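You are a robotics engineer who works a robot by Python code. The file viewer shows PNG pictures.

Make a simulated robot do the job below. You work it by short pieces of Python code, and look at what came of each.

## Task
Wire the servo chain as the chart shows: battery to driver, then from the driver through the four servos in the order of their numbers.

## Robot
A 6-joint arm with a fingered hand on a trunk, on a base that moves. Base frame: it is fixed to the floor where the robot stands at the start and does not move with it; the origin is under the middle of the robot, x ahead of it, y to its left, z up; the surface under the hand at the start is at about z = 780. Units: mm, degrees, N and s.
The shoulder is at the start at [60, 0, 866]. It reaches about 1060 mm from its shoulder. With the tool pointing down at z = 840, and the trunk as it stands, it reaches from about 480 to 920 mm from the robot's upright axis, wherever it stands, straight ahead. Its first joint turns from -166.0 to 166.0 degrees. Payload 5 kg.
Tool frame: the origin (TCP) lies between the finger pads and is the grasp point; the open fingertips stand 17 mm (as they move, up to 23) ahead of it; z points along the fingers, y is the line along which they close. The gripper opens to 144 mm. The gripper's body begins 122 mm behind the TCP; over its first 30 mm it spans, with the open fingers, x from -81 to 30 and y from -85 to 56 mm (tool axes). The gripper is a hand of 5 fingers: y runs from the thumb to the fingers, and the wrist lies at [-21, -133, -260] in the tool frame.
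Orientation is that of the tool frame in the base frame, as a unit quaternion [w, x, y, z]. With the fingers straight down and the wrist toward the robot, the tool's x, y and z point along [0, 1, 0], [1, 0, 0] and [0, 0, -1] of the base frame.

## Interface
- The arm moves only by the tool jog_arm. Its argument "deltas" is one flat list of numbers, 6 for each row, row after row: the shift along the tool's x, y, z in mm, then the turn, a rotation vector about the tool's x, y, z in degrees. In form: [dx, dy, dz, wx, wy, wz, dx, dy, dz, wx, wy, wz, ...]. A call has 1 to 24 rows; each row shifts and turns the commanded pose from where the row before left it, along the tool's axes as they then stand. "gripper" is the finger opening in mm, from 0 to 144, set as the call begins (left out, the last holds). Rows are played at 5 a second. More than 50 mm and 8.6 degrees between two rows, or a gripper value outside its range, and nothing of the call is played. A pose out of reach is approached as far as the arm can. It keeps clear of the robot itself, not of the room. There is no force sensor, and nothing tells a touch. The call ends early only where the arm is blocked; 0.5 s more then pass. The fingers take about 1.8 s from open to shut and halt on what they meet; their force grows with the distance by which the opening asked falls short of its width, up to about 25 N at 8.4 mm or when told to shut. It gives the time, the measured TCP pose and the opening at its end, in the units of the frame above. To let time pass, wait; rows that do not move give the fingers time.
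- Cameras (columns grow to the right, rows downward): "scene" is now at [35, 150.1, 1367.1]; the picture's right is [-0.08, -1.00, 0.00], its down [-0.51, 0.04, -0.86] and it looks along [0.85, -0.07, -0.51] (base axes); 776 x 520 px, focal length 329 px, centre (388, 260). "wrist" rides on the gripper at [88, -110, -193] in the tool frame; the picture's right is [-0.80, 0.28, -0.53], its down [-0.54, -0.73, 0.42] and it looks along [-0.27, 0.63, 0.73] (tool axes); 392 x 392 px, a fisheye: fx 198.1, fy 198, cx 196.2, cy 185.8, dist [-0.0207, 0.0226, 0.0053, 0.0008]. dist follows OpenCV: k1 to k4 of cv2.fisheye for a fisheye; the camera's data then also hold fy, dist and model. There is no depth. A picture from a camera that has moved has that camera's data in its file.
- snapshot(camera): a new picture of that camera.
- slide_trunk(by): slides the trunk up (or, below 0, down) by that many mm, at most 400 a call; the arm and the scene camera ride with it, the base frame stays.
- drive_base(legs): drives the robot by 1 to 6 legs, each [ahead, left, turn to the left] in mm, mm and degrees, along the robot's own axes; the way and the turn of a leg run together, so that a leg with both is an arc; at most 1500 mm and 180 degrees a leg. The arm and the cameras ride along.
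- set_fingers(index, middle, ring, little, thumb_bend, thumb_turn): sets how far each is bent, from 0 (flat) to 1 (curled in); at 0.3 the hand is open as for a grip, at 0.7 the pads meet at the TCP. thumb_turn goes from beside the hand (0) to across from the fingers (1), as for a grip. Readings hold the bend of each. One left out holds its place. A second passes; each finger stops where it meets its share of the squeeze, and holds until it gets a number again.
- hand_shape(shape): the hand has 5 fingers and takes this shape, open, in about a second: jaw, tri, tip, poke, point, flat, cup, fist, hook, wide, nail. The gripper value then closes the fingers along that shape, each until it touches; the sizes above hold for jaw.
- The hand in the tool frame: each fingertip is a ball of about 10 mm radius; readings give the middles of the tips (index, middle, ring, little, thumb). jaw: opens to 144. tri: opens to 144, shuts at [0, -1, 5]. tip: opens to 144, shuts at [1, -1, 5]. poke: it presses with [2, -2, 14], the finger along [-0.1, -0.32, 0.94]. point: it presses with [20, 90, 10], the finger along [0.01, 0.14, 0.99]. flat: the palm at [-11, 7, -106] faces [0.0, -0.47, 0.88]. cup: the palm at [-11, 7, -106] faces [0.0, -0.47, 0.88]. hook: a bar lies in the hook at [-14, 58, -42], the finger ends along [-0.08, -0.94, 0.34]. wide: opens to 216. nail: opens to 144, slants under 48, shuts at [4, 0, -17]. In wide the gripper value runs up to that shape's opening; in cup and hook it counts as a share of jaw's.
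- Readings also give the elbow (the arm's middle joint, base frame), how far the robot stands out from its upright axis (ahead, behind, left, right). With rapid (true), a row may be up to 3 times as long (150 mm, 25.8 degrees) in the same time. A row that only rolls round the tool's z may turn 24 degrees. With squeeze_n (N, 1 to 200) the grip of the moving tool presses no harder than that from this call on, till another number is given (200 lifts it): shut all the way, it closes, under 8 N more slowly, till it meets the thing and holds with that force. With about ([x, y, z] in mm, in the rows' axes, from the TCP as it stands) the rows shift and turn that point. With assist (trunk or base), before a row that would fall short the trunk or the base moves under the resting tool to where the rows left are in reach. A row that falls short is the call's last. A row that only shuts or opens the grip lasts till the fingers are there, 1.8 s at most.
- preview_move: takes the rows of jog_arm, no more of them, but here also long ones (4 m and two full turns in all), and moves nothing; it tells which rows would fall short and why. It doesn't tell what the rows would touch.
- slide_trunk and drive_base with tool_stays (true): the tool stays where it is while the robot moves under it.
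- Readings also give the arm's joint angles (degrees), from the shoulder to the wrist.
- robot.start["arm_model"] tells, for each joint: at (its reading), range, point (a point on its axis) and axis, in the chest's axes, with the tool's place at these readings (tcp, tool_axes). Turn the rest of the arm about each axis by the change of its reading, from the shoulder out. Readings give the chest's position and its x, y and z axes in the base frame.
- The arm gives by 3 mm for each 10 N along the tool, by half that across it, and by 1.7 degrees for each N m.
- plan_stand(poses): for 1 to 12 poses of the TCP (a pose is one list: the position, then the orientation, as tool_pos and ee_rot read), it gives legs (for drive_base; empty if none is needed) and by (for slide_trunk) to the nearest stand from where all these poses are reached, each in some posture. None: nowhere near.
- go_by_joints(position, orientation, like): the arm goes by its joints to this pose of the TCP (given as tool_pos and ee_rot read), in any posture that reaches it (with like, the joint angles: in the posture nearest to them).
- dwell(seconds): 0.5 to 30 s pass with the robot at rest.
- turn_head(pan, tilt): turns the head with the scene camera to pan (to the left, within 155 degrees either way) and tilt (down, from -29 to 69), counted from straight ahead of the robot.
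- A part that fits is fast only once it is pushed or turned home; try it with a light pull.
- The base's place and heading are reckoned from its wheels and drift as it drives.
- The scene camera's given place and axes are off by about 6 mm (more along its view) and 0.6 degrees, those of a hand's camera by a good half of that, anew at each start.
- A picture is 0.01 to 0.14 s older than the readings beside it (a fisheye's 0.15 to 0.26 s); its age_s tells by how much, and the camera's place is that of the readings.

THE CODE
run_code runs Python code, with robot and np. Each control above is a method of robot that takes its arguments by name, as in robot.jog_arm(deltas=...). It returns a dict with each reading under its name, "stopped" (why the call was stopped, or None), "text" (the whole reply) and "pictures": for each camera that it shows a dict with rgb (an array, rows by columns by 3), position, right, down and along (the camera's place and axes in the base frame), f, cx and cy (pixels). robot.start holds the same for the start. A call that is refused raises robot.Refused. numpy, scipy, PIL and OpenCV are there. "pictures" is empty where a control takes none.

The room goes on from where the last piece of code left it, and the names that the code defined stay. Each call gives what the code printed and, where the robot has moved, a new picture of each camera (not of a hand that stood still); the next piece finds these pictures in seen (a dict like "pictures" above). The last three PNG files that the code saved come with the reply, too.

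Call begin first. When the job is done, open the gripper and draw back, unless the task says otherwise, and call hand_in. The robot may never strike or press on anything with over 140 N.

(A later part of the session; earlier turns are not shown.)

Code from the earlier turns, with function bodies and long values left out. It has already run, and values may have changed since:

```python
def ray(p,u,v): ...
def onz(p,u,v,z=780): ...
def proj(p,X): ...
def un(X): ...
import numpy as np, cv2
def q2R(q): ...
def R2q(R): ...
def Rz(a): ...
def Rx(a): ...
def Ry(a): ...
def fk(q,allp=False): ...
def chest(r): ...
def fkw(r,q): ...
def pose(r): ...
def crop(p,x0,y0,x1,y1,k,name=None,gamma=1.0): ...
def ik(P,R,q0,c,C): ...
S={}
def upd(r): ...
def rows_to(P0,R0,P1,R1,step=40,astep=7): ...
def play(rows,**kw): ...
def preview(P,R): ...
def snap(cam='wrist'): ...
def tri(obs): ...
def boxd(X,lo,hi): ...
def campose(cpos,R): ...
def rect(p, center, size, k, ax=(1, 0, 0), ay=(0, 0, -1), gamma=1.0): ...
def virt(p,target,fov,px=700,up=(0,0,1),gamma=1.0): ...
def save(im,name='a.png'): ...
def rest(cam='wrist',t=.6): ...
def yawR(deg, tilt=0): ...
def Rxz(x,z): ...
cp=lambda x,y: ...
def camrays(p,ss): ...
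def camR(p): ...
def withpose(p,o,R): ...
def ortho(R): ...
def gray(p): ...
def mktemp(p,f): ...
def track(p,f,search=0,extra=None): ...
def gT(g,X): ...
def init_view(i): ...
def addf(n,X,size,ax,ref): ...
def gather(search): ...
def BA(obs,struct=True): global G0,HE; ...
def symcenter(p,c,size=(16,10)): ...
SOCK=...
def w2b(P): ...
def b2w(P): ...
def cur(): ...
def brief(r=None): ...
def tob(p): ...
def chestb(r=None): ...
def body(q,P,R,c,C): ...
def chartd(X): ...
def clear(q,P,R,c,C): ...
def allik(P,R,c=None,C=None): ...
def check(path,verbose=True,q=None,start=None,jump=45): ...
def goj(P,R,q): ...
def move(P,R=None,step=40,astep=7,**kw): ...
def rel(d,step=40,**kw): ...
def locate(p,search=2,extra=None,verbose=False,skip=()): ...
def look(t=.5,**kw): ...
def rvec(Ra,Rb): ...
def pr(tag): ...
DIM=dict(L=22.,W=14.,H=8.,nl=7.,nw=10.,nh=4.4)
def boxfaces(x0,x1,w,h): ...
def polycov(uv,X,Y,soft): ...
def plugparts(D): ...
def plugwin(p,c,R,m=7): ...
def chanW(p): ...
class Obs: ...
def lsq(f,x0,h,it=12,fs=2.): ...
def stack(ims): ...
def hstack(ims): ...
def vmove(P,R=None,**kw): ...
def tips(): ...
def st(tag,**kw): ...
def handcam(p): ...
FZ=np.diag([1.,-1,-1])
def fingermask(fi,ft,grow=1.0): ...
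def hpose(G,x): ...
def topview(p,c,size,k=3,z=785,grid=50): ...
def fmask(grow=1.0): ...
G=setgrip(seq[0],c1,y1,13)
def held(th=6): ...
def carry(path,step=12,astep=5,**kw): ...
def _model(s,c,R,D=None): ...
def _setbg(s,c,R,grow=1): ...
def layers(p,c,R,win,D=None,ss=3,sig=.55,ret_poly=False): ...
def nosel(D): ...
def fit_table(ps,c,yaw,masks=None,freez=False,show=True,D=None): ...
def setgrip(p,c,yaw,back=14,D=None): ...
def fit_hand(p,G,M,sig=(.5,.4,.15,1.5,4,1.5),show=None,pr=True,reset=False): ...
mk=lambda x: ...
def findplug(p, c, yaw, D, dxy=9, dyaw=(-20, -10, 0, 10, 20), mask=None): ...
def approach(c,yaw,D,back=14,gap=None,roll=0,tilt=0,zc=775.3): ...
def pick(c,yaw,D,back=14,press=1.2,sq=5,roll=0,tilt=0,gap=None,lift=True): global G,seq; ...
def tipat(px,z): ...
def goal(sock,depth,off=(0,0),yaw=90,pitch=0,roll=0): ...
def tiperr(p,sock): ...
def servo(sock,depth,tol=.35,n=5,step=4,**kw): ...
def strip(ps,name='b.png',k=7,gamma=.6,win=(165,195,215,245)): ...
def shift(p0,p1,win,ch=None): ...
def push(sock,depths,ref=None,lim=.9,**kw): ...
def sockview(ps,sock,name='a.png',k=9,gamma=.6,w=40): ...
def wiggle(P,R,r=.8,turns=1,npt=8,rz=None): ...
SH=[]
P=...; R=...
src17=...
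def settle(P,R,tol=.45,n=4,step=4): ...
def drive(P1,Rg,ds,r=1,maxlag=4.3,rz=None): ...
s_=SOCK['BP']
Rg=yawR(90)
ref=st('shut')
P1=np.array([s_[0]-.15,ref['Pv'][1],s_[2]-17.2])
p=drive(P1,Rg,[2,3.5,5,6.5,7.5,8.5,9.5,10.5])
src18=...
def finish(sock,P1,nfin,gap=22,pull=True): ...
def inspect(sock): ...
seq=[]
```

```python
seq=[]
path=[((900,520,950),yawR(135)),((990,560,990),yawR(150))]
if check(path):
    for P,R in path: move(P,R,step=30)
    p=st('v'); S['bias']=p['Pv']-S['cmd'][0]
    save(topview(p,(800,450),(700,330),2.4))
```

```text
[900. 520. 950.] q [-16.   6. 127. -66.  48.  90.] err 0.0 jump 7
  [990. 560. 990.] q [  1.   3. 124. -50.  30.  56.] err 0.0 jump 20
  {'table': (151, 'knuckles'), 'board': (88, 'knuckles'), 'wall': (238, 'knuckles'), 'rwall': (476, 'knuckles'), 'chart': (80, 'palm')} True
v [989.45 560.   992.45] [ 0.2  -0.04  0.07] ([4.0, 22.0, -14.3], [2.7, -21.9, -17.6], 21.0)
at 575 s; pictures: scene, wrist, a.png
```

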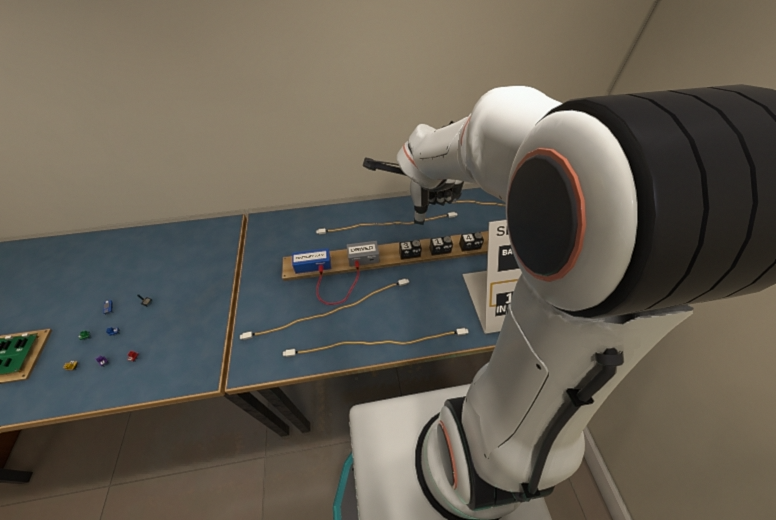

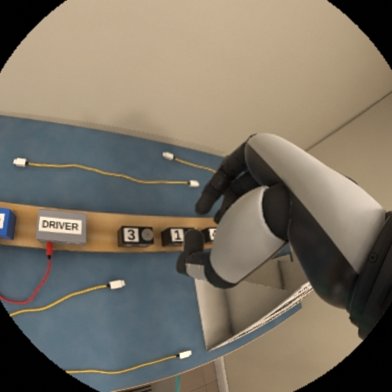

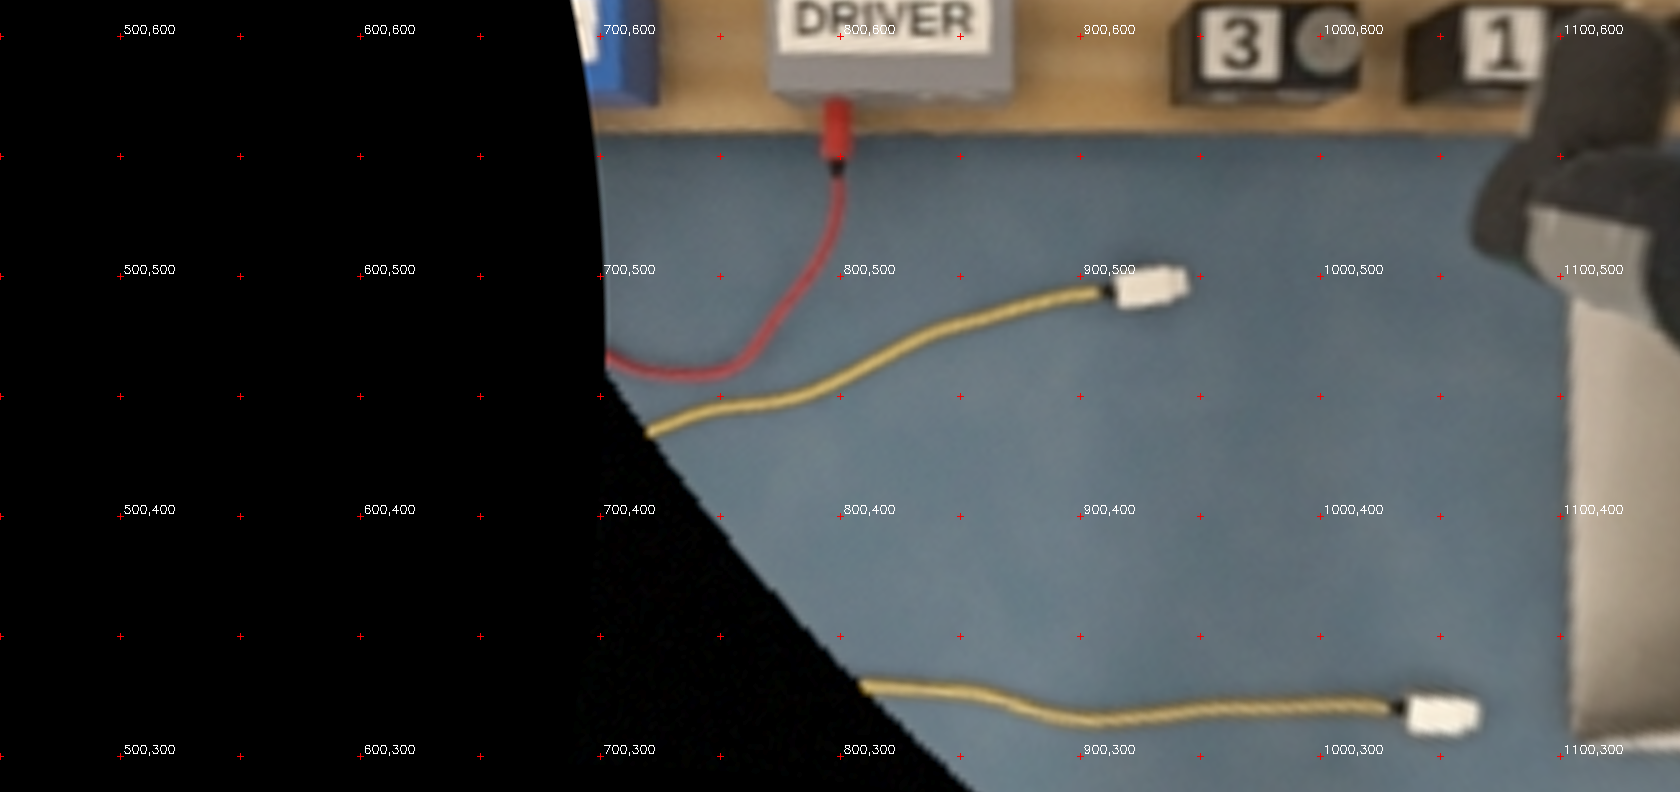

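```python
src19='''
def pick(c,yaw,D,back=14,press=1.0,sq=5,roll=0,tilt=0,gap=None,lift=True,side=0,hover=25):
    global G,seq
    gap=gap or (D['W']+11)
    def app(c,yaw):
        tg,R=approach(c,yaw,D,back,roll=roll,tilt=tilt); return tg+R[:,1]*side,R
    tg,R=app(c,yaw)
    if not check([(tg+[0,0,hover],R),(tg,R)],False): return None
    vmove(tg+[0,0,hover],R,step=15,gripper=gap,squeeze_n=200); p=look(); S['bias']=p['Pv']-S['cmd'][0]
    vmove(tg+[0,0,11],R,step=6)
    p=st('pre'); S['bias']=p['Pv']-S['cmd'][0]
    c,yaw=fit_table([p],c,yaw,[fmask(2)],D=D,show=SH)
    tg,R=app(c,yaw)
    vmove(tg+[0,0,3],R,step=4); vmove(tg-[0,0,press],R,step=2); p=st('down')
    c,yaw=fit_table([p],c,yaw,[fmask(2)],D=D,show=False)
    play([[0]*6],gripper=0,squeeze_n=sq); p=st('shut')
    c,yaw=fit_table([p],c,yaw,[fmask(1.5)],D=D,show=SH)
    G=setgrip(p,c,yaw,back,D); G['p0']=p; G['M']=fmask(1.8); print('grip',G['c'].round(2),'yaw in hand',round(np.degrees(np.arctan2(G['R'][1,0],G['R'][0,0])),1))
    fit_hand(p,G,G['M']); G['px0']=G['px'].copy()
    if lift:
        for dz in (4,14):
            rel((0,0,dz),step=6); p=st('up')
            if not held(S['th']): print('LOST'); return False
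            fit_hand(p,G,G['M'],show=SH if dz==14 else None)
    return True
'''
exec(src19)
SH=[]; seq=[]; S['th']=5.5
c,yaw=findplug(p,np.array([938,496,783.1]),5,DIM)
path=[((940,500,900),yawR(90)),((920,490,850),yawR(30)),((918,492,830),yawR(5))]
if check(path):
    for P,R in path: move(P,R,step=25)
    ok=pick(c,yaw,DIM,back=16,gap=21,side=1.5,hover=30); print(ok)
    save(stack(SH[1:])); strip(seq)
```

```text
coarse [  0.97 937.5  496.5    5.  ]
fit [937.32 496.7  783.1    8.42] rms 6.1
  [940. 500. 900.] q [-16.  21. 116. -61.  73. 112.] err 0.0 jump 16
  [920. 490. 850.] q [-10.  39.  94. -42.  98. 136.] err 0.0 jump 5
  [918. 492. 830.] q [ -5.  44.  89. -31. 101. 149.] err 0.0 jump 5
  {'table': (78, 'knuckles'), 'board': (47, 'palm'), 'wall': (183, 'fore'), 'rwall': (484, 'knuckles'), 'chart': (69, 'knuckles')} True
pre [917.04 490.84 785.69] [0.   0.02 0.1 ] ([3.2, 20.8, -15.8], [2.7, -21.9, -17.6], 22.4)
fit [937.86 497.13 783.1    8.98] rms 4.7
down [916.64 491.46 774.78] [-0.2  -0.05  0.03] ([3.2, 20.8, -15.8], [2.7, -21.9, -17.6], 21.4)
fit [937.69 496.77 783.1    9.03] rms 4.4
shut [916.62 491.65 774.68] [-0.19 -0.03  0.04] ([3.8, 14.0, -15.9], [3.6, -16.7, -18.0], 10.6)
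fit [938.84 495.96 783.1   11.42] rms 4.6
grip [22.62 -0.75 -8.43] yaw in hand -2.4
  hand [ 0.07 -0.06  0.05 -1.58  1.8  -0.41] tip [29.56 -0.7  -7.76] px [177.86 213.26] [183.18 216.19] rms 4.3 con 111
up [916.08 491.19 778.07] [-0.19 -0.03  0.05] ([4.4, 15.3, -15.8], [3.6, -16.7, -18.0], 9.8)
  hand [ 0.3   0.11  0.02 -0.71  1.11 -1.82] tip [29.85 -0.39 -8.01] px [177.85 212.83] [183.08 215.92] rms 4.5 con 119
up [917.3  491.37 792.29] [-0.15  0.01  0.04] ([4.4, 15.3, -15.8], [3.6, -16.7, -18.0], 9.8)
  hand [ 0.35  0.64  0.06  0.43 -1.65 -1.92] tip [30.07 -0.95 -9.15] px [177.98 212.82] [183.1  216.02] rms 4.8 con 95
True
at 591 s; pictures: scene, wrist, a.png, b.png
```

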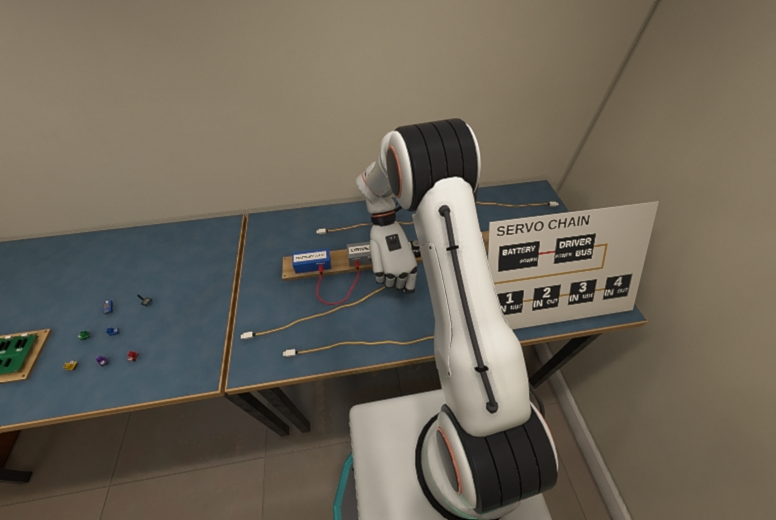

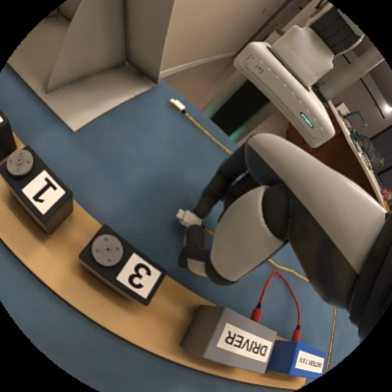

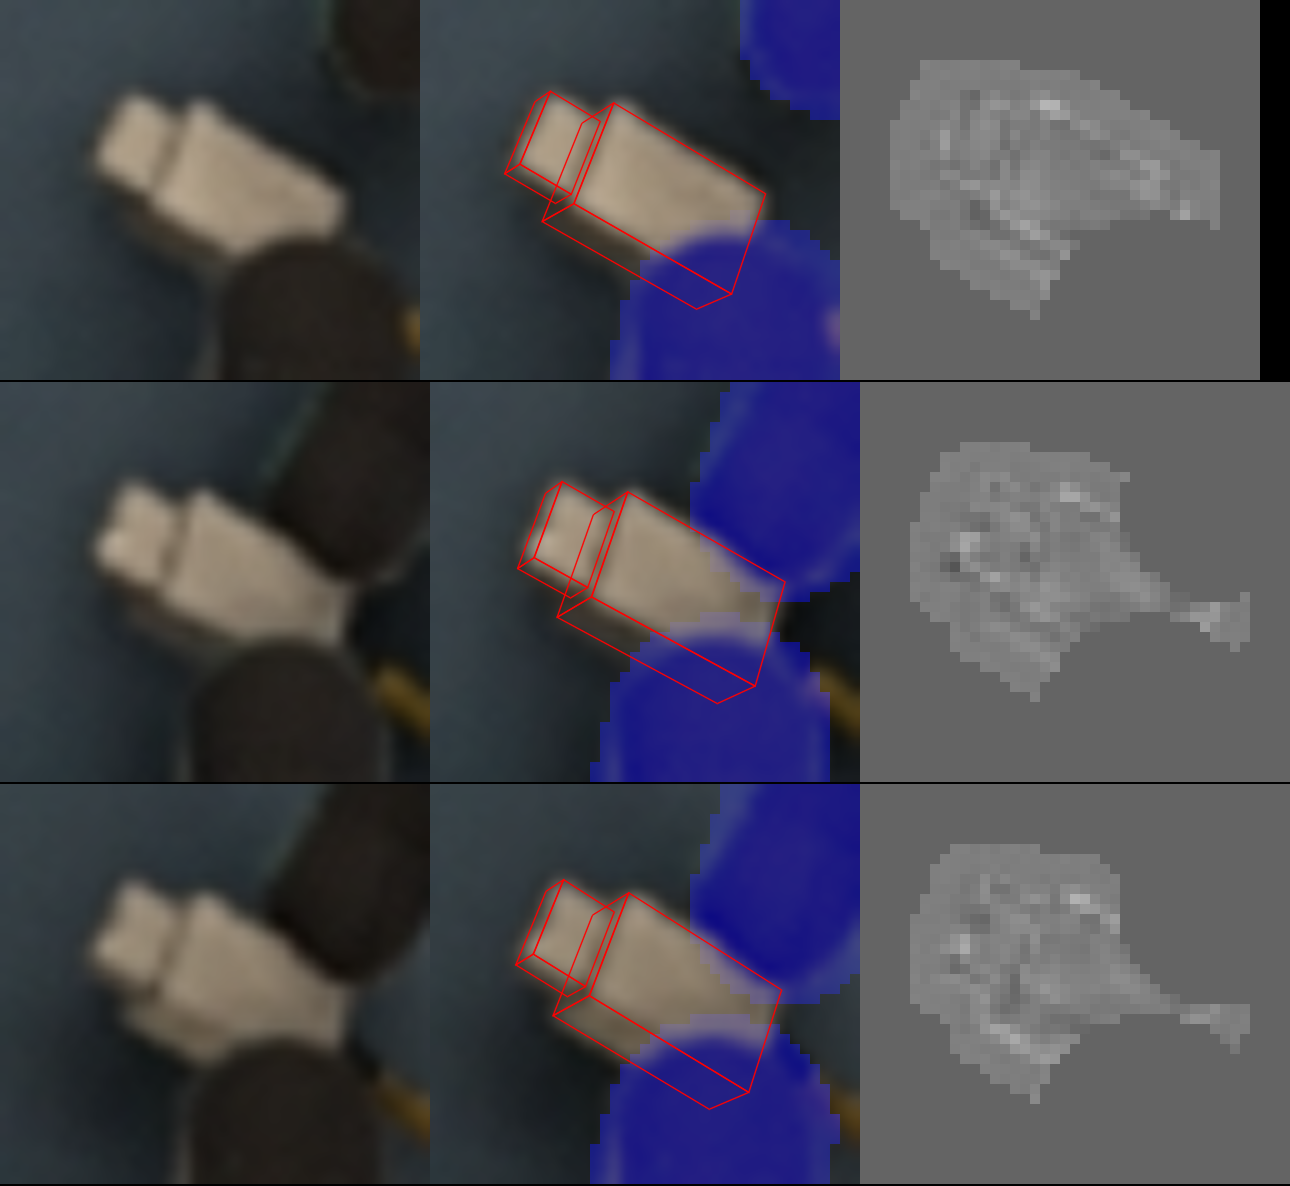

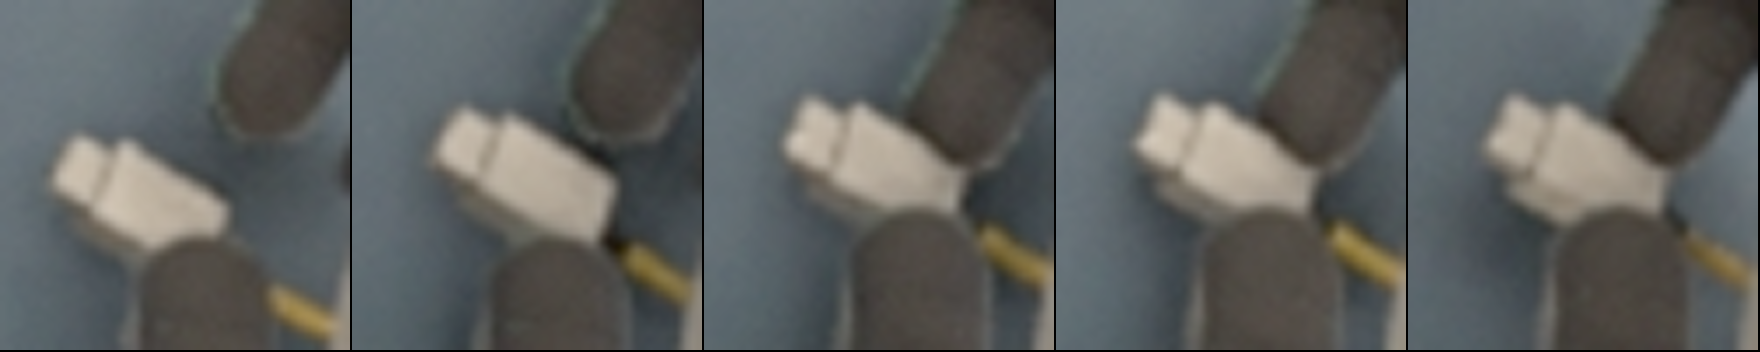

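```python
SH=[]; seq=[]
G['T']=tipat(G['px'],-8.2); print(G['T'])
P,R=goal('1I',-16); print(P)
path=[((960,470,805),yawR(30)),((1010,470,808),yawR(60)),((1030,500,808),yawR(85)),(P,R)]
check(path)
if carry(path,step=10):
    p=st('c'); fit_hand(p,G,G['M'],show=SH); S['bias']=p['Pv']-S['cmd'][0]
    save(stack(SH))
```

```text
[29.7698188  -0.39122591 -8.2       ]
[1045.20437001  522.23825874  807.70291139]
  [960. 470. 805.] q [ -6.  41. 100. -41.  89. 139.] err 0.0 jump 6
  [1010.  470.  808.] q [ -6.  34. 111. -54.  74. 129.] err 0.0 jump 6
  [1030.  500.  808.] q [ -5.  31. 117. -66.  60. 123.] err 0.0 jump 5
  [1045.  522.  808.] q [ -3.  33. 114. -67.  59. 120.] err 0.0 jump 3
  {'table': (46, 'knuckles'), 'board': (22, 'knuckles'), 'wall': (206, 'fore'), 'rwall': (434, 'knuckles'), 'chart': (-2, 'knuckles')} False
  {'table': (45, 'knuckles'), 'board': (22, 'knuckles'), 'wall': (207, 'fore'), 'rwall': (432, 'knuckles'), 'chart': (-3, 'knuckles')} False
refused
at 591 s; pictures: none, as the robot has not moved
```

```python
src20='''
def chartd(X):
    def pd(poly,u0,u1):
        poly=np.array(poly,np.float32)
        d2=np.array([max(0,-cv2.pointPolygonTest(poly,(float(x[1]),float(x[2])),True)) for x in X])
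        return np.hypot(d2,np.maximum(np.maximum(u0-X[:,0],X[:,0]-u1),0))
    prop=[[295,780],[425,1000],[435,998],[480,780]]
    return np.minimum.reduce([pd([[285,780],[446,1050],[455,1046],[300,780]],1103,1555),pd([[290,779],[290,784],[496,784],[496,779]],1103,1555),pd(prop,1150,1205),pd(prop,1440,1470)])
'''
exec(src20)
if carry(path,step=10):
    p=st('c'); fit_hand(p,G,G['M'],show=SH); S['bias']=p['Pv']-S['cmd'][0]
    save(stack(SH))
```

```text
c [1045.96  522.03  808.48] [ 0.03  0.09 -0.  ] ([4.4, 15.3, -15.8], [3.6, -16.7, -18.0], 9.7)
  hand [ 0.52  0.73 -0.03 -0.38 -3.   -1.97] tip [30.3  -0.98 -9.61] px [177.99 212.6 ] [183.04 215.86] rms 3.1 con 40
at 597 s; pictures: scene, wrist, a.png
```

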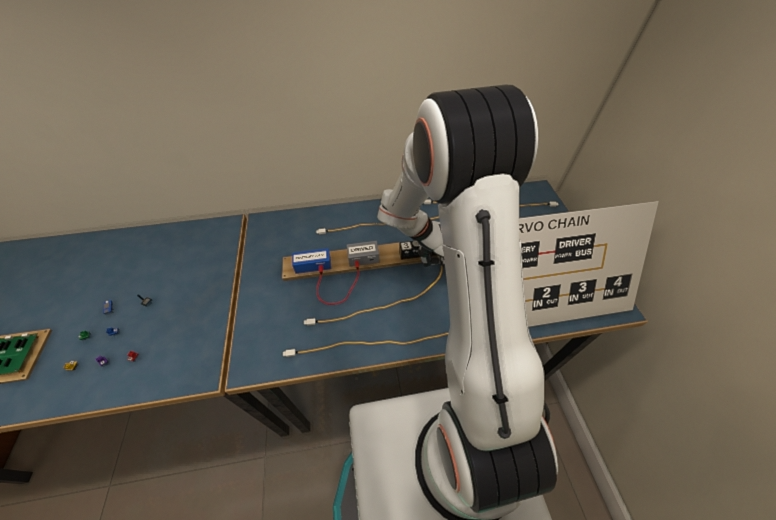

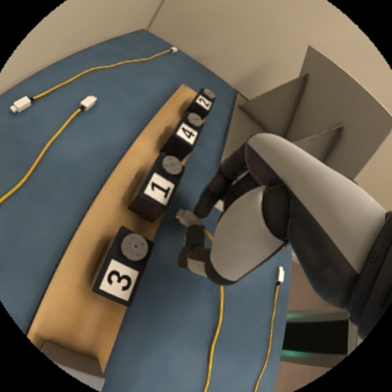

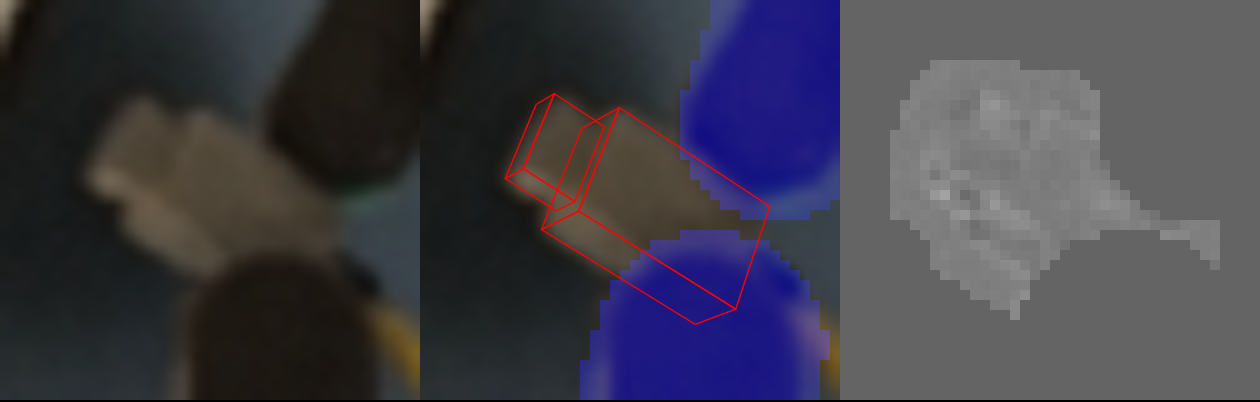

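```python
G['T']=tipat((177.98,212.7),-8.5); print(G['T'])
G['R']=Rz(-1)@FZ
seq=[]; off=(0,0.)
ref=servo('1I',-2,off=off)
push('1I',[0,1,2,3,4],ref,lag=2.2,off=off)
sockview(seq,'1I',k=9)
```

```text
[29.91725437 -0.44265534 -8.5       ]
depth -2 tip [-0.23 -1.95  0.48] rot [-0.21 -0.19 -0.07] tries 4 nf 3 ([4.4, 15.3, -15.8], [3.6, -16.7, -18.0], 9.7)
depth 0 tip [0.02 0.12 0.57] rot [-0.13 -0.2  -0.09] index [-0.02 -0.01] thumb [0.22 0.06] ([4.4, 15.3, -15.8], [3.6, -16.7, -18.0], 9.7)
depth 1 tip [0.55 0.6  0.94] rot [-0.23 -0.16 -0.11] index [-0.04  0.05] thumb [ 0.42 -0.08] ([4.4, 15.3, -15.8], [3.6, -16.7, -18.0], 9.7)
depth 2 tip [0.56 1.7  1.  ] rot [-0.14 -0.21 -0.11] index [-0.06  0.04] thumb [ 0.66 -0.01] ([4.4, 15.3, -15.8], [3.6, -16.7, -18.0], 9.7)
depth 3 tip [0.93 2.31 0.61] rot [-0.21 -0.2  -0.09] index [-0.07  0.05] thumb [0.93 0.02] ([4.4, 15.3, -15.8], [3.6, -16.7, -18.0], 9.7)
resistance
at 607 s; pictures: scene, wrist, a.png
```

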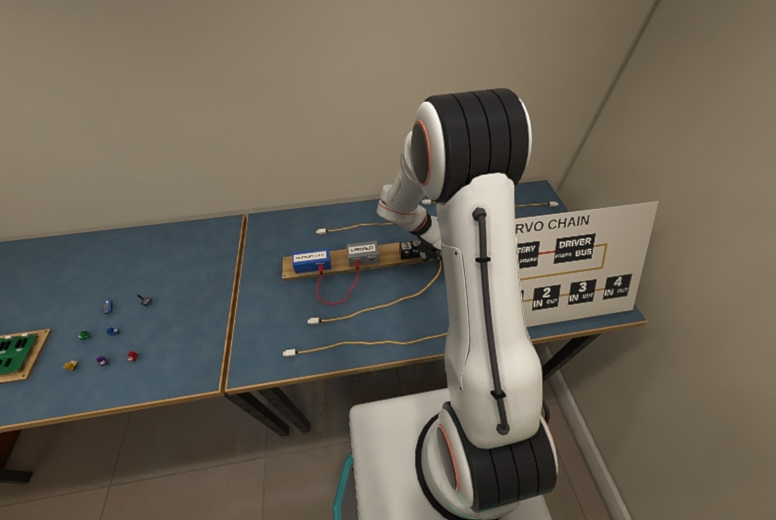

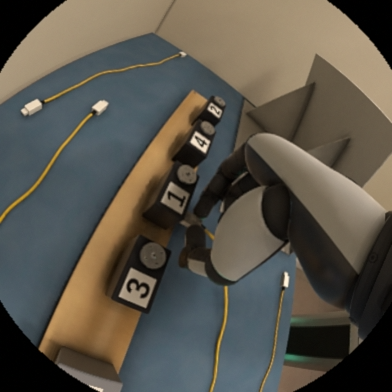

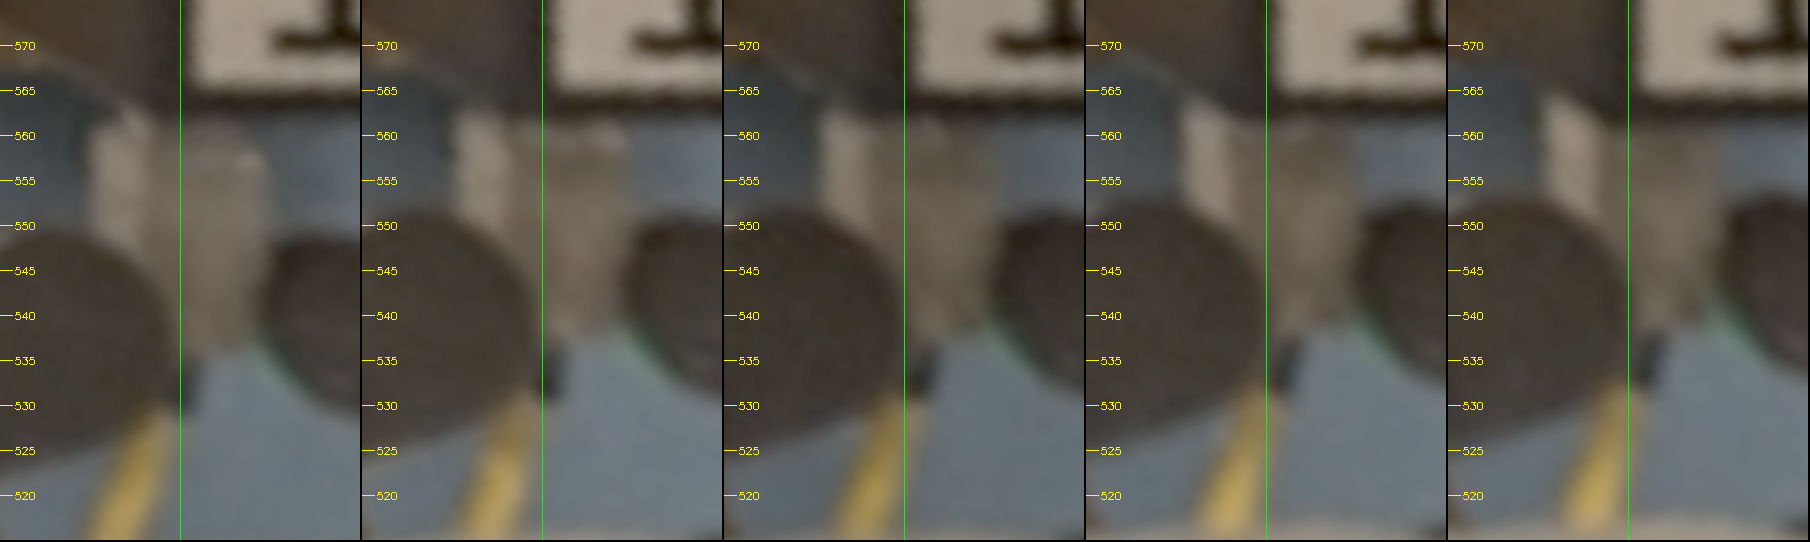

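```python
src21='''
def ptrack(ref,p):
    return shift(ref,p,(194,218,203,228))   # tail of the held plug between the fingers
def feed(sock,ds,ref,r=.6,rz=None,lim=1.5,**kw):
    for d in ds:
        P,R=goal(sock,d,**kw); vmove(P,R,step=1)
        if r: wiggle(P,R,r,rz=rz)
        p=look(); seq.append(p); e=tiperr(p,sock); sp=ptrack(ref,p)
        want=P+R@G['T']-SOCK[sock]
        print(' d',d,'tip',e.round(2),'tail px',sp.round(2),'index',shift(ref,p,(194,202,212,217)).round(2),'gap',S['r']['finger_gap'])
        S['bias']=S['bias']+.4*(e-want)*[1,0,1]
        if np.hypot(*sp)>lim or d-e[1]>2.5: print('blocked'); return False
    return True
'''
exec(src21)
print([ptrack(ref,p).round(2) for p in seq]); strip(seq,'c.png')
seq=[]
servo('1I',-14,tol=1.5,n=1); fit_hand(seq[-1],G,G['M'],sig=(1.5,.4,.15,1.5,4,1.5))
```

```text
[array([0., 0.]), array([0.38, 0.04]), array([0.64, 0.09]), array([0.84, 0.06]), array([0.84, 0.18])]
depth -14 tip [  0.61 -13.08   0.71] rot [-0.16 -0.15 -0.08] tries 0 nf 4 ([4.4, 15.3, -15.8], [3.6, -16.7, -18.0], 9.9)
  hand [ 0.44  0.31  0.01 -0.98 -5.77  0.09] tip [ 30.34  -1.19 -10.76] px [178.38 212.4 ] [183.3 215.7] rms 3.2 con 40
at 609 s; pictures: scene, wrist, c.png
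```

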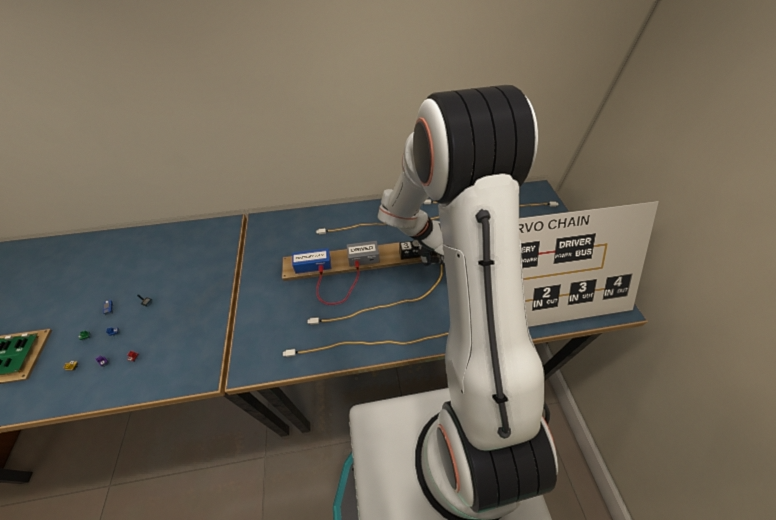

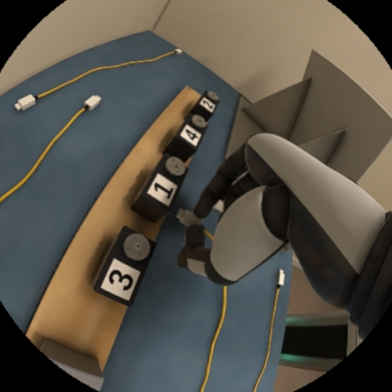

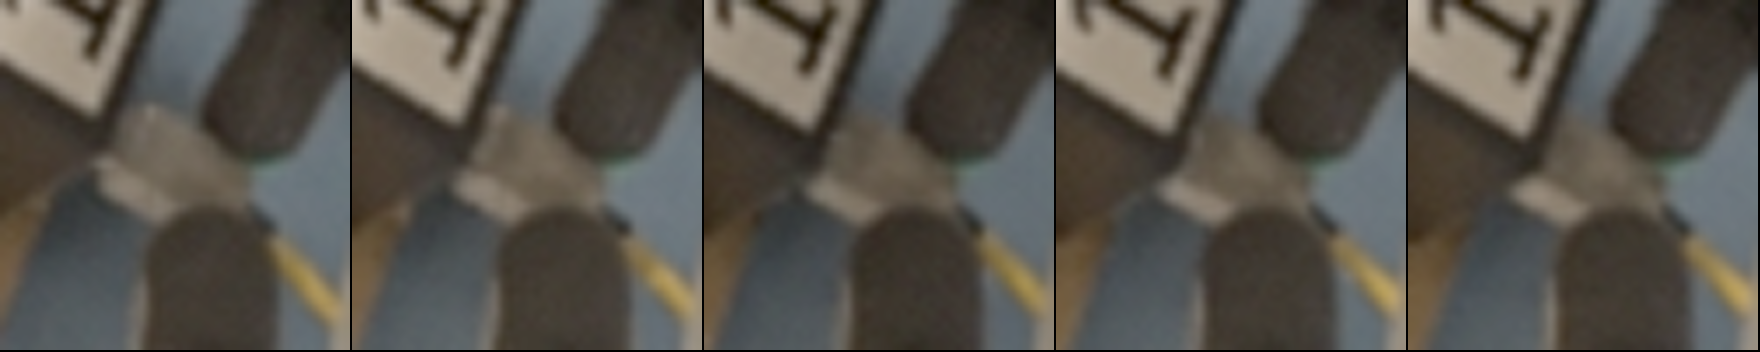

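```python
G['T']=tipat(G['px'],-9.6); print(G['T'])
seq=[]
ref=servo('1I',-1.5,tol=.3,n=7)
feed('1I',[0,1,2,3],ref,r=0)
strip(seq,'c.png')
```

```text
[29.97538409 -0.49809014 -9.6       ]
depth -1.5 tip [ 0.24 -2.14  0.09] rot [-0.27 -0.12 -0.08] tries 1 nf 3 ([5.1, 13.6, -15.7], [1.5, -16.6, -18.7], 8.6)
 d 0 tip [ 0.67 -0.42  0.18] tail px [ 0.01 -0.13] index [ 0.11 -0.19] gap 8.7
 d 1 tip [ 0.33  0.56 -0.4 ] tail px [0.33 0.03] index [ 0.17 -0.37] gap 8.7
 d 2 tip [-0.18  1.13  0.03] tail px [-0.05 -0.13] index [0.55 0.  ] gap 8.1
 d 3 tip [0.06 1.56 0.46] tail px [ 0.06 -0.13] index [ 0.49 -0.02] gap 8.1
at 616 s; pictures: scene, wrist, c.png
```

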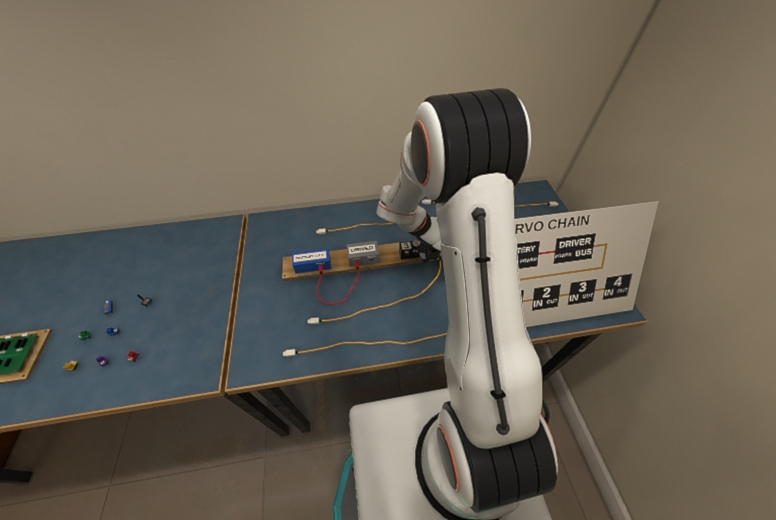

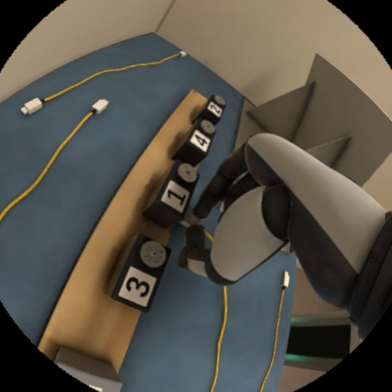

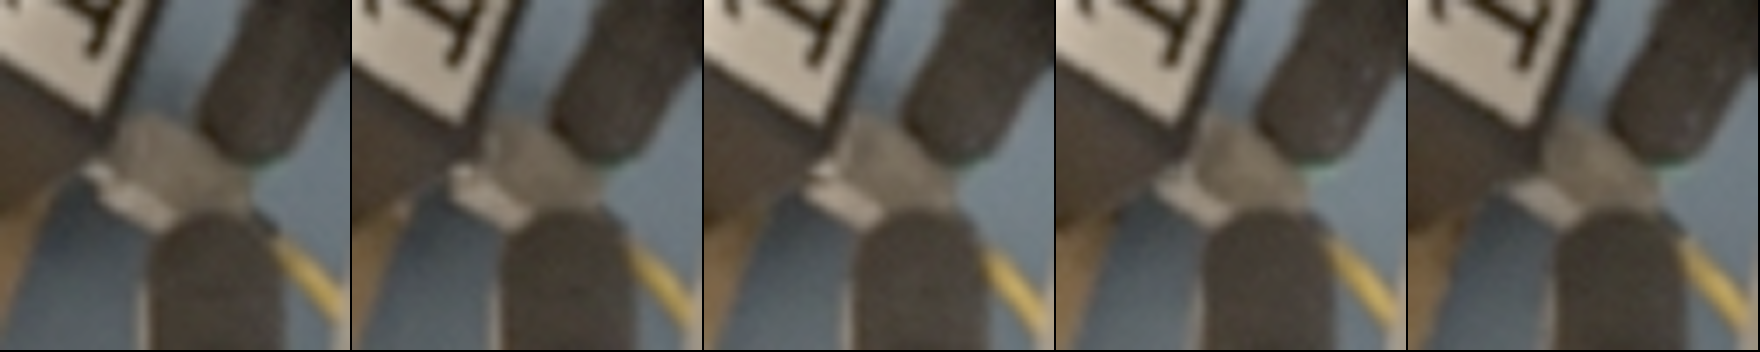

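```python
seq=[]; SH=[]
vmove(*goal('1I',-3),step=2); servo('1I',-16,tol=1.5,n=1); fit_hand(seq[-1],G,G['M'],sig=(1.5,1,.7,3,8,1.5),show=SH)
save(stack(SH)); strip([G['p0'],seq[-1]],k=14)
```

```text
depth -16 tip [  0.24 -16.27   1.34] rot [-0.34 -0.13 -0.07] tries 0 nf 4 ([3.3, 14.1, -17.0], [4.1, -17.2, -18.3], 8.0)
  hand [ 1.5   0.49 -0.02  4.69 -3.59 -2.7 ] tip [31.33 -0.57 -9.85] px [177.45 211.75] [182.39 215.24] rms 3.7 con 36
at 619 s; pictures: scene, wrist, a.png, b.png
```

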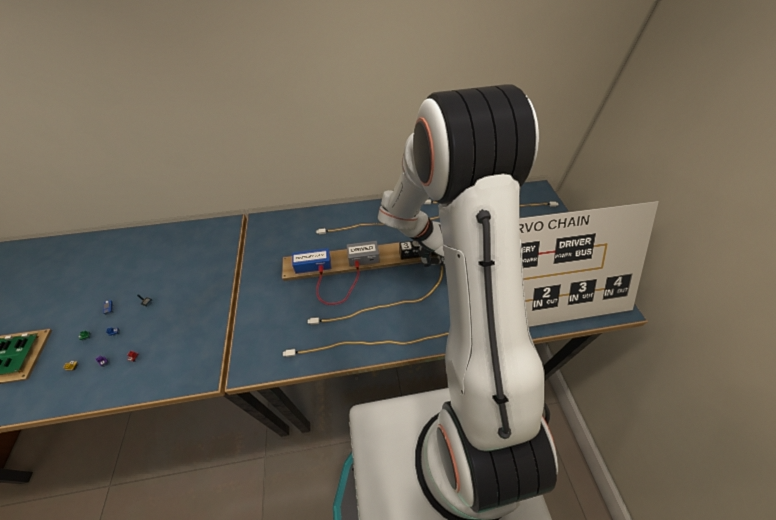

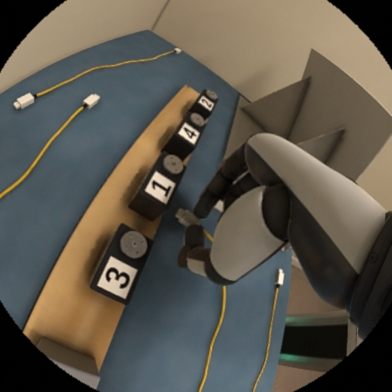

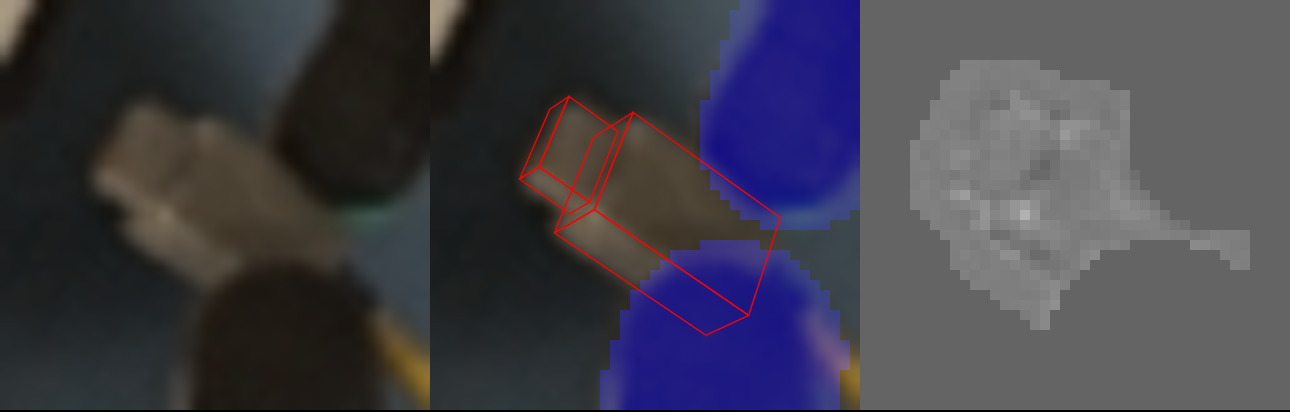

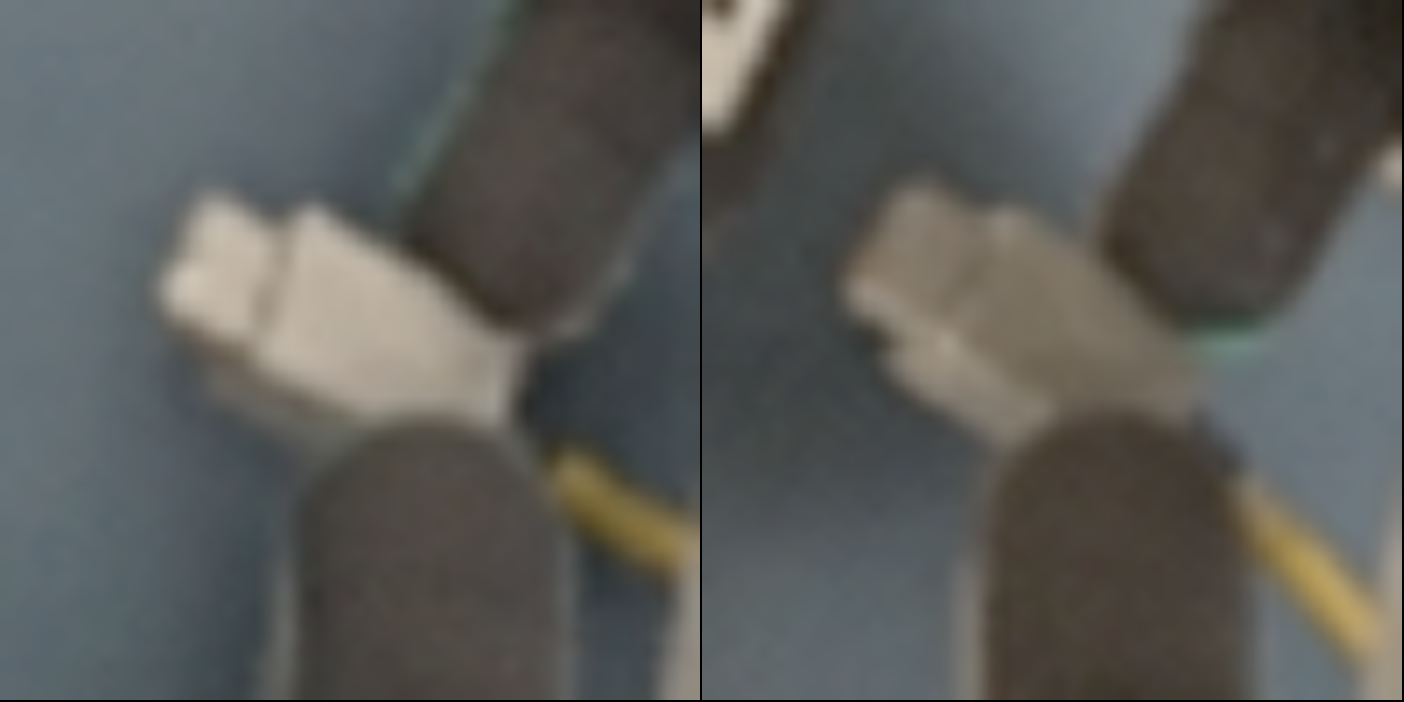

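```python
seq=[]; SH=[]
vmove((1025,480,800),yawR(90),step=10); vmove((1020,470,777),yawR(90),step=6)
play([[0]*6],gripper=26); rel((0,0,10),step=5); p=st('down'); S['bias']=p['Pv']-S['cmd'][0]
c,yaw=findplug(p,np.array([1019.5,494,783.1]),90,DIM,mask=fmask(2))
save(stack(SH))
```

```text
down [1019.72  469.57  786.39] [-0.11  0.2  -0.03] ([2.6, 24.2, -15.2], [2.6, -24.5, -17.9], 26.1)
coarse [8.9000e-01 1.0215e+03 4.9350e+02 9.0000e+01]
fit [1021.82  493.33  783.1    86.47] rms 4.1
at 625 s; pictures: scene, wrist, a.png
```

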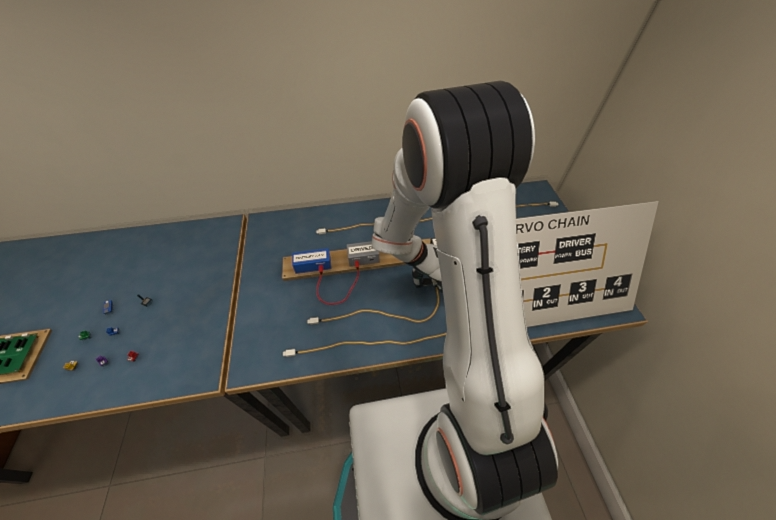

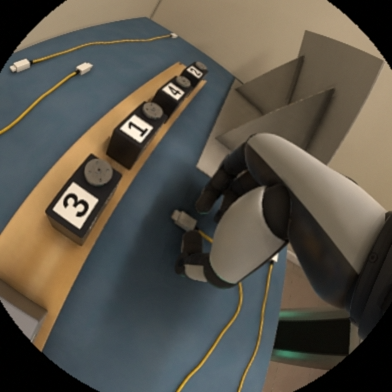

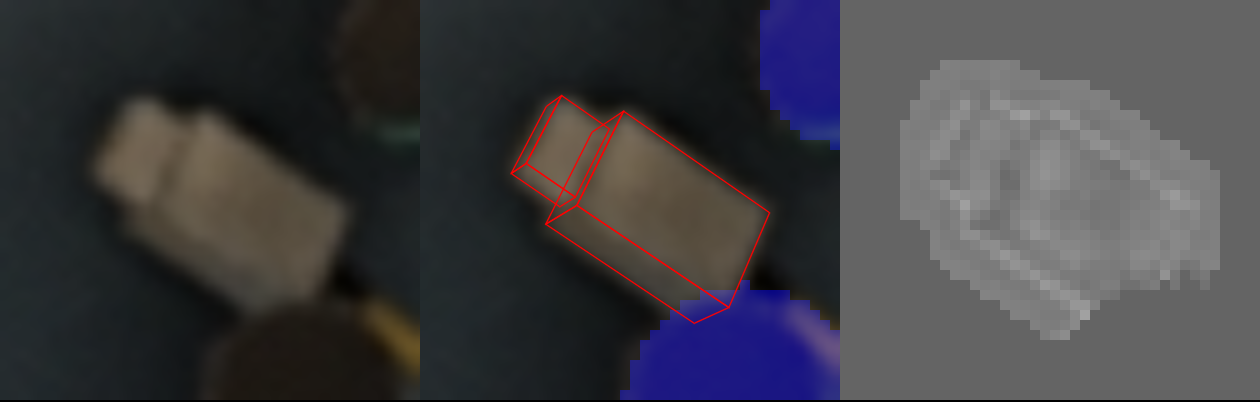

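```python
src22='''
def pick2(c,yaw,D=None,back=15,h=3.7,sq=10,roll=0,tilt=0,gap=24,side=0,hover=25,near=False):
    global G,seq
    D=D or DIM
    def app(c,yaw):
        tg,R=approach(c,yaw,D,back,roll=roll,tilt=tilt); return tg+R[:,1]*side+[0,0,h],R
    tg,R=app(c,yaw)
    if not check([(tg+[0,0,hover],R),(tg,R)],False): return None
    if not near:
        vmove(tg+[0,0,hover],R,step=15,gripper=gap,squeeze_n=200); p=look(); S['bias']=p['Pv']-S['cmd'][0]
        vmove(tg+[0,0,8],R,step=6)
        p=st('pre'); S['bias']=p['Pv']-S['cmd'][0]
        c,yaw=fit_table([p],c,yaw,[fmask(2)],D=D,show=SH)
        tg,R=app(c,yaw)
    p=settle(tg,R,tol=.5,n=5,step=3); seq.append(p); print('down',(p['Pv']-tg).round(2),p['nf'])
    c,yaw=fit_table([p],c,yaw,[fmask(2)],D=D,show=False); y0=yaw
    play([[0]*6],gripper=0,squeeze_n=sq); p=st('shut')
    c,yaw=fit_table([p],c,yaw,[fmask(1.5)],D=D,show=SH)
    G=setgrip(p,c,yaw,back,D); G['K']=G['K']-G['R'][:,2]*4; G['p0']=p; G['M']=fmask(1.8); print('grip',G['c'].round(2),'yaw in hand',round(np.degrees(np.arctan2(G['R'][1,0],G['R'][0,0])),1))
    fit_hand(p,G,G['M']); G['px0']=G['px'].copy()
    for dz in (4,14):
        rel((0,0,dz),step=6); p=st('up')
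        if not held(S['th']): print('LOST'); return False
        fit_hand(p,G,G['M'],show=SH if dz==14 else None)
    return True
'''
exec(src22)
SH=[]; seq=[]; S['th']=3
ok=pick2(c,yaw,near=True); print(ok)
if ok:
    upd(robot.dwell(seconds=8)); p=st('wait'); fit_hand(p,G,G['M'])
save(stack(SH)); strip(seq)
```

```text
down [-0.34  0.05 -0.63] 4
fit [1021.76  493.18  783.1    87.46] rms 3.9
shut [1021.22  472.51  779.17] [0.07 0.08 0.08] ([5.1, 12.4, -14.7], [3.0, -16.1, -18.2], 6.1)
fit [1020.36  493.87  783.1    87.84] rms 4.8
grip [21.27 -2.15 -3.91] yaw in hand -1.3
  hand [ 0.69  0.27  0.06  0.09 -6.81  2.87] tip [28.75 -3.69 -6.56] px [177.05 216.13] [181.98 219.09] rms 4.1 con 57
up [1020.94  472.22  782.79] [-0.01 -0.01  0.08] ([5.1, 12.4, -14.7], [3.2, -17.6, -17.1], 5.4)
  hand [ 0.52  0.66  0.03 -0.73 -4.26  1.5 ] tip [28.69 -3.57 -5.55] px [176.72 216.33] [181.75 219.34] rms 3.9 con 60
up [1021.33  471.33  797.75] [-0.01  0.07  0.09] ([5.1, 12.4, -14.7], [3.2, -17.6, -17.1], 5.4)
  hand [ 0.59  0.68 -0.01 -0.13 -3.92  1.73] tip [28.76 -3.67 -5.4 ] px [176.58 216.42] [181.63 219.39] rms 3.9 con 56
True
wait [1021.33  471.33  797.57] [-0.    0.05  0.06] ([5.1, 12.4, -14.7], [2.7, -17.2, -17.5], 5.5)
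  hand [ 0.46  0.59  0.04  1.7  -2.69 -0.25] tip [28.69 -2.8  -4.97] px [176.73 215.93] [181.76 219.05] rms 4.1 con 57
at 643 s; pictures: scene, wrist, a.png, b.png
```

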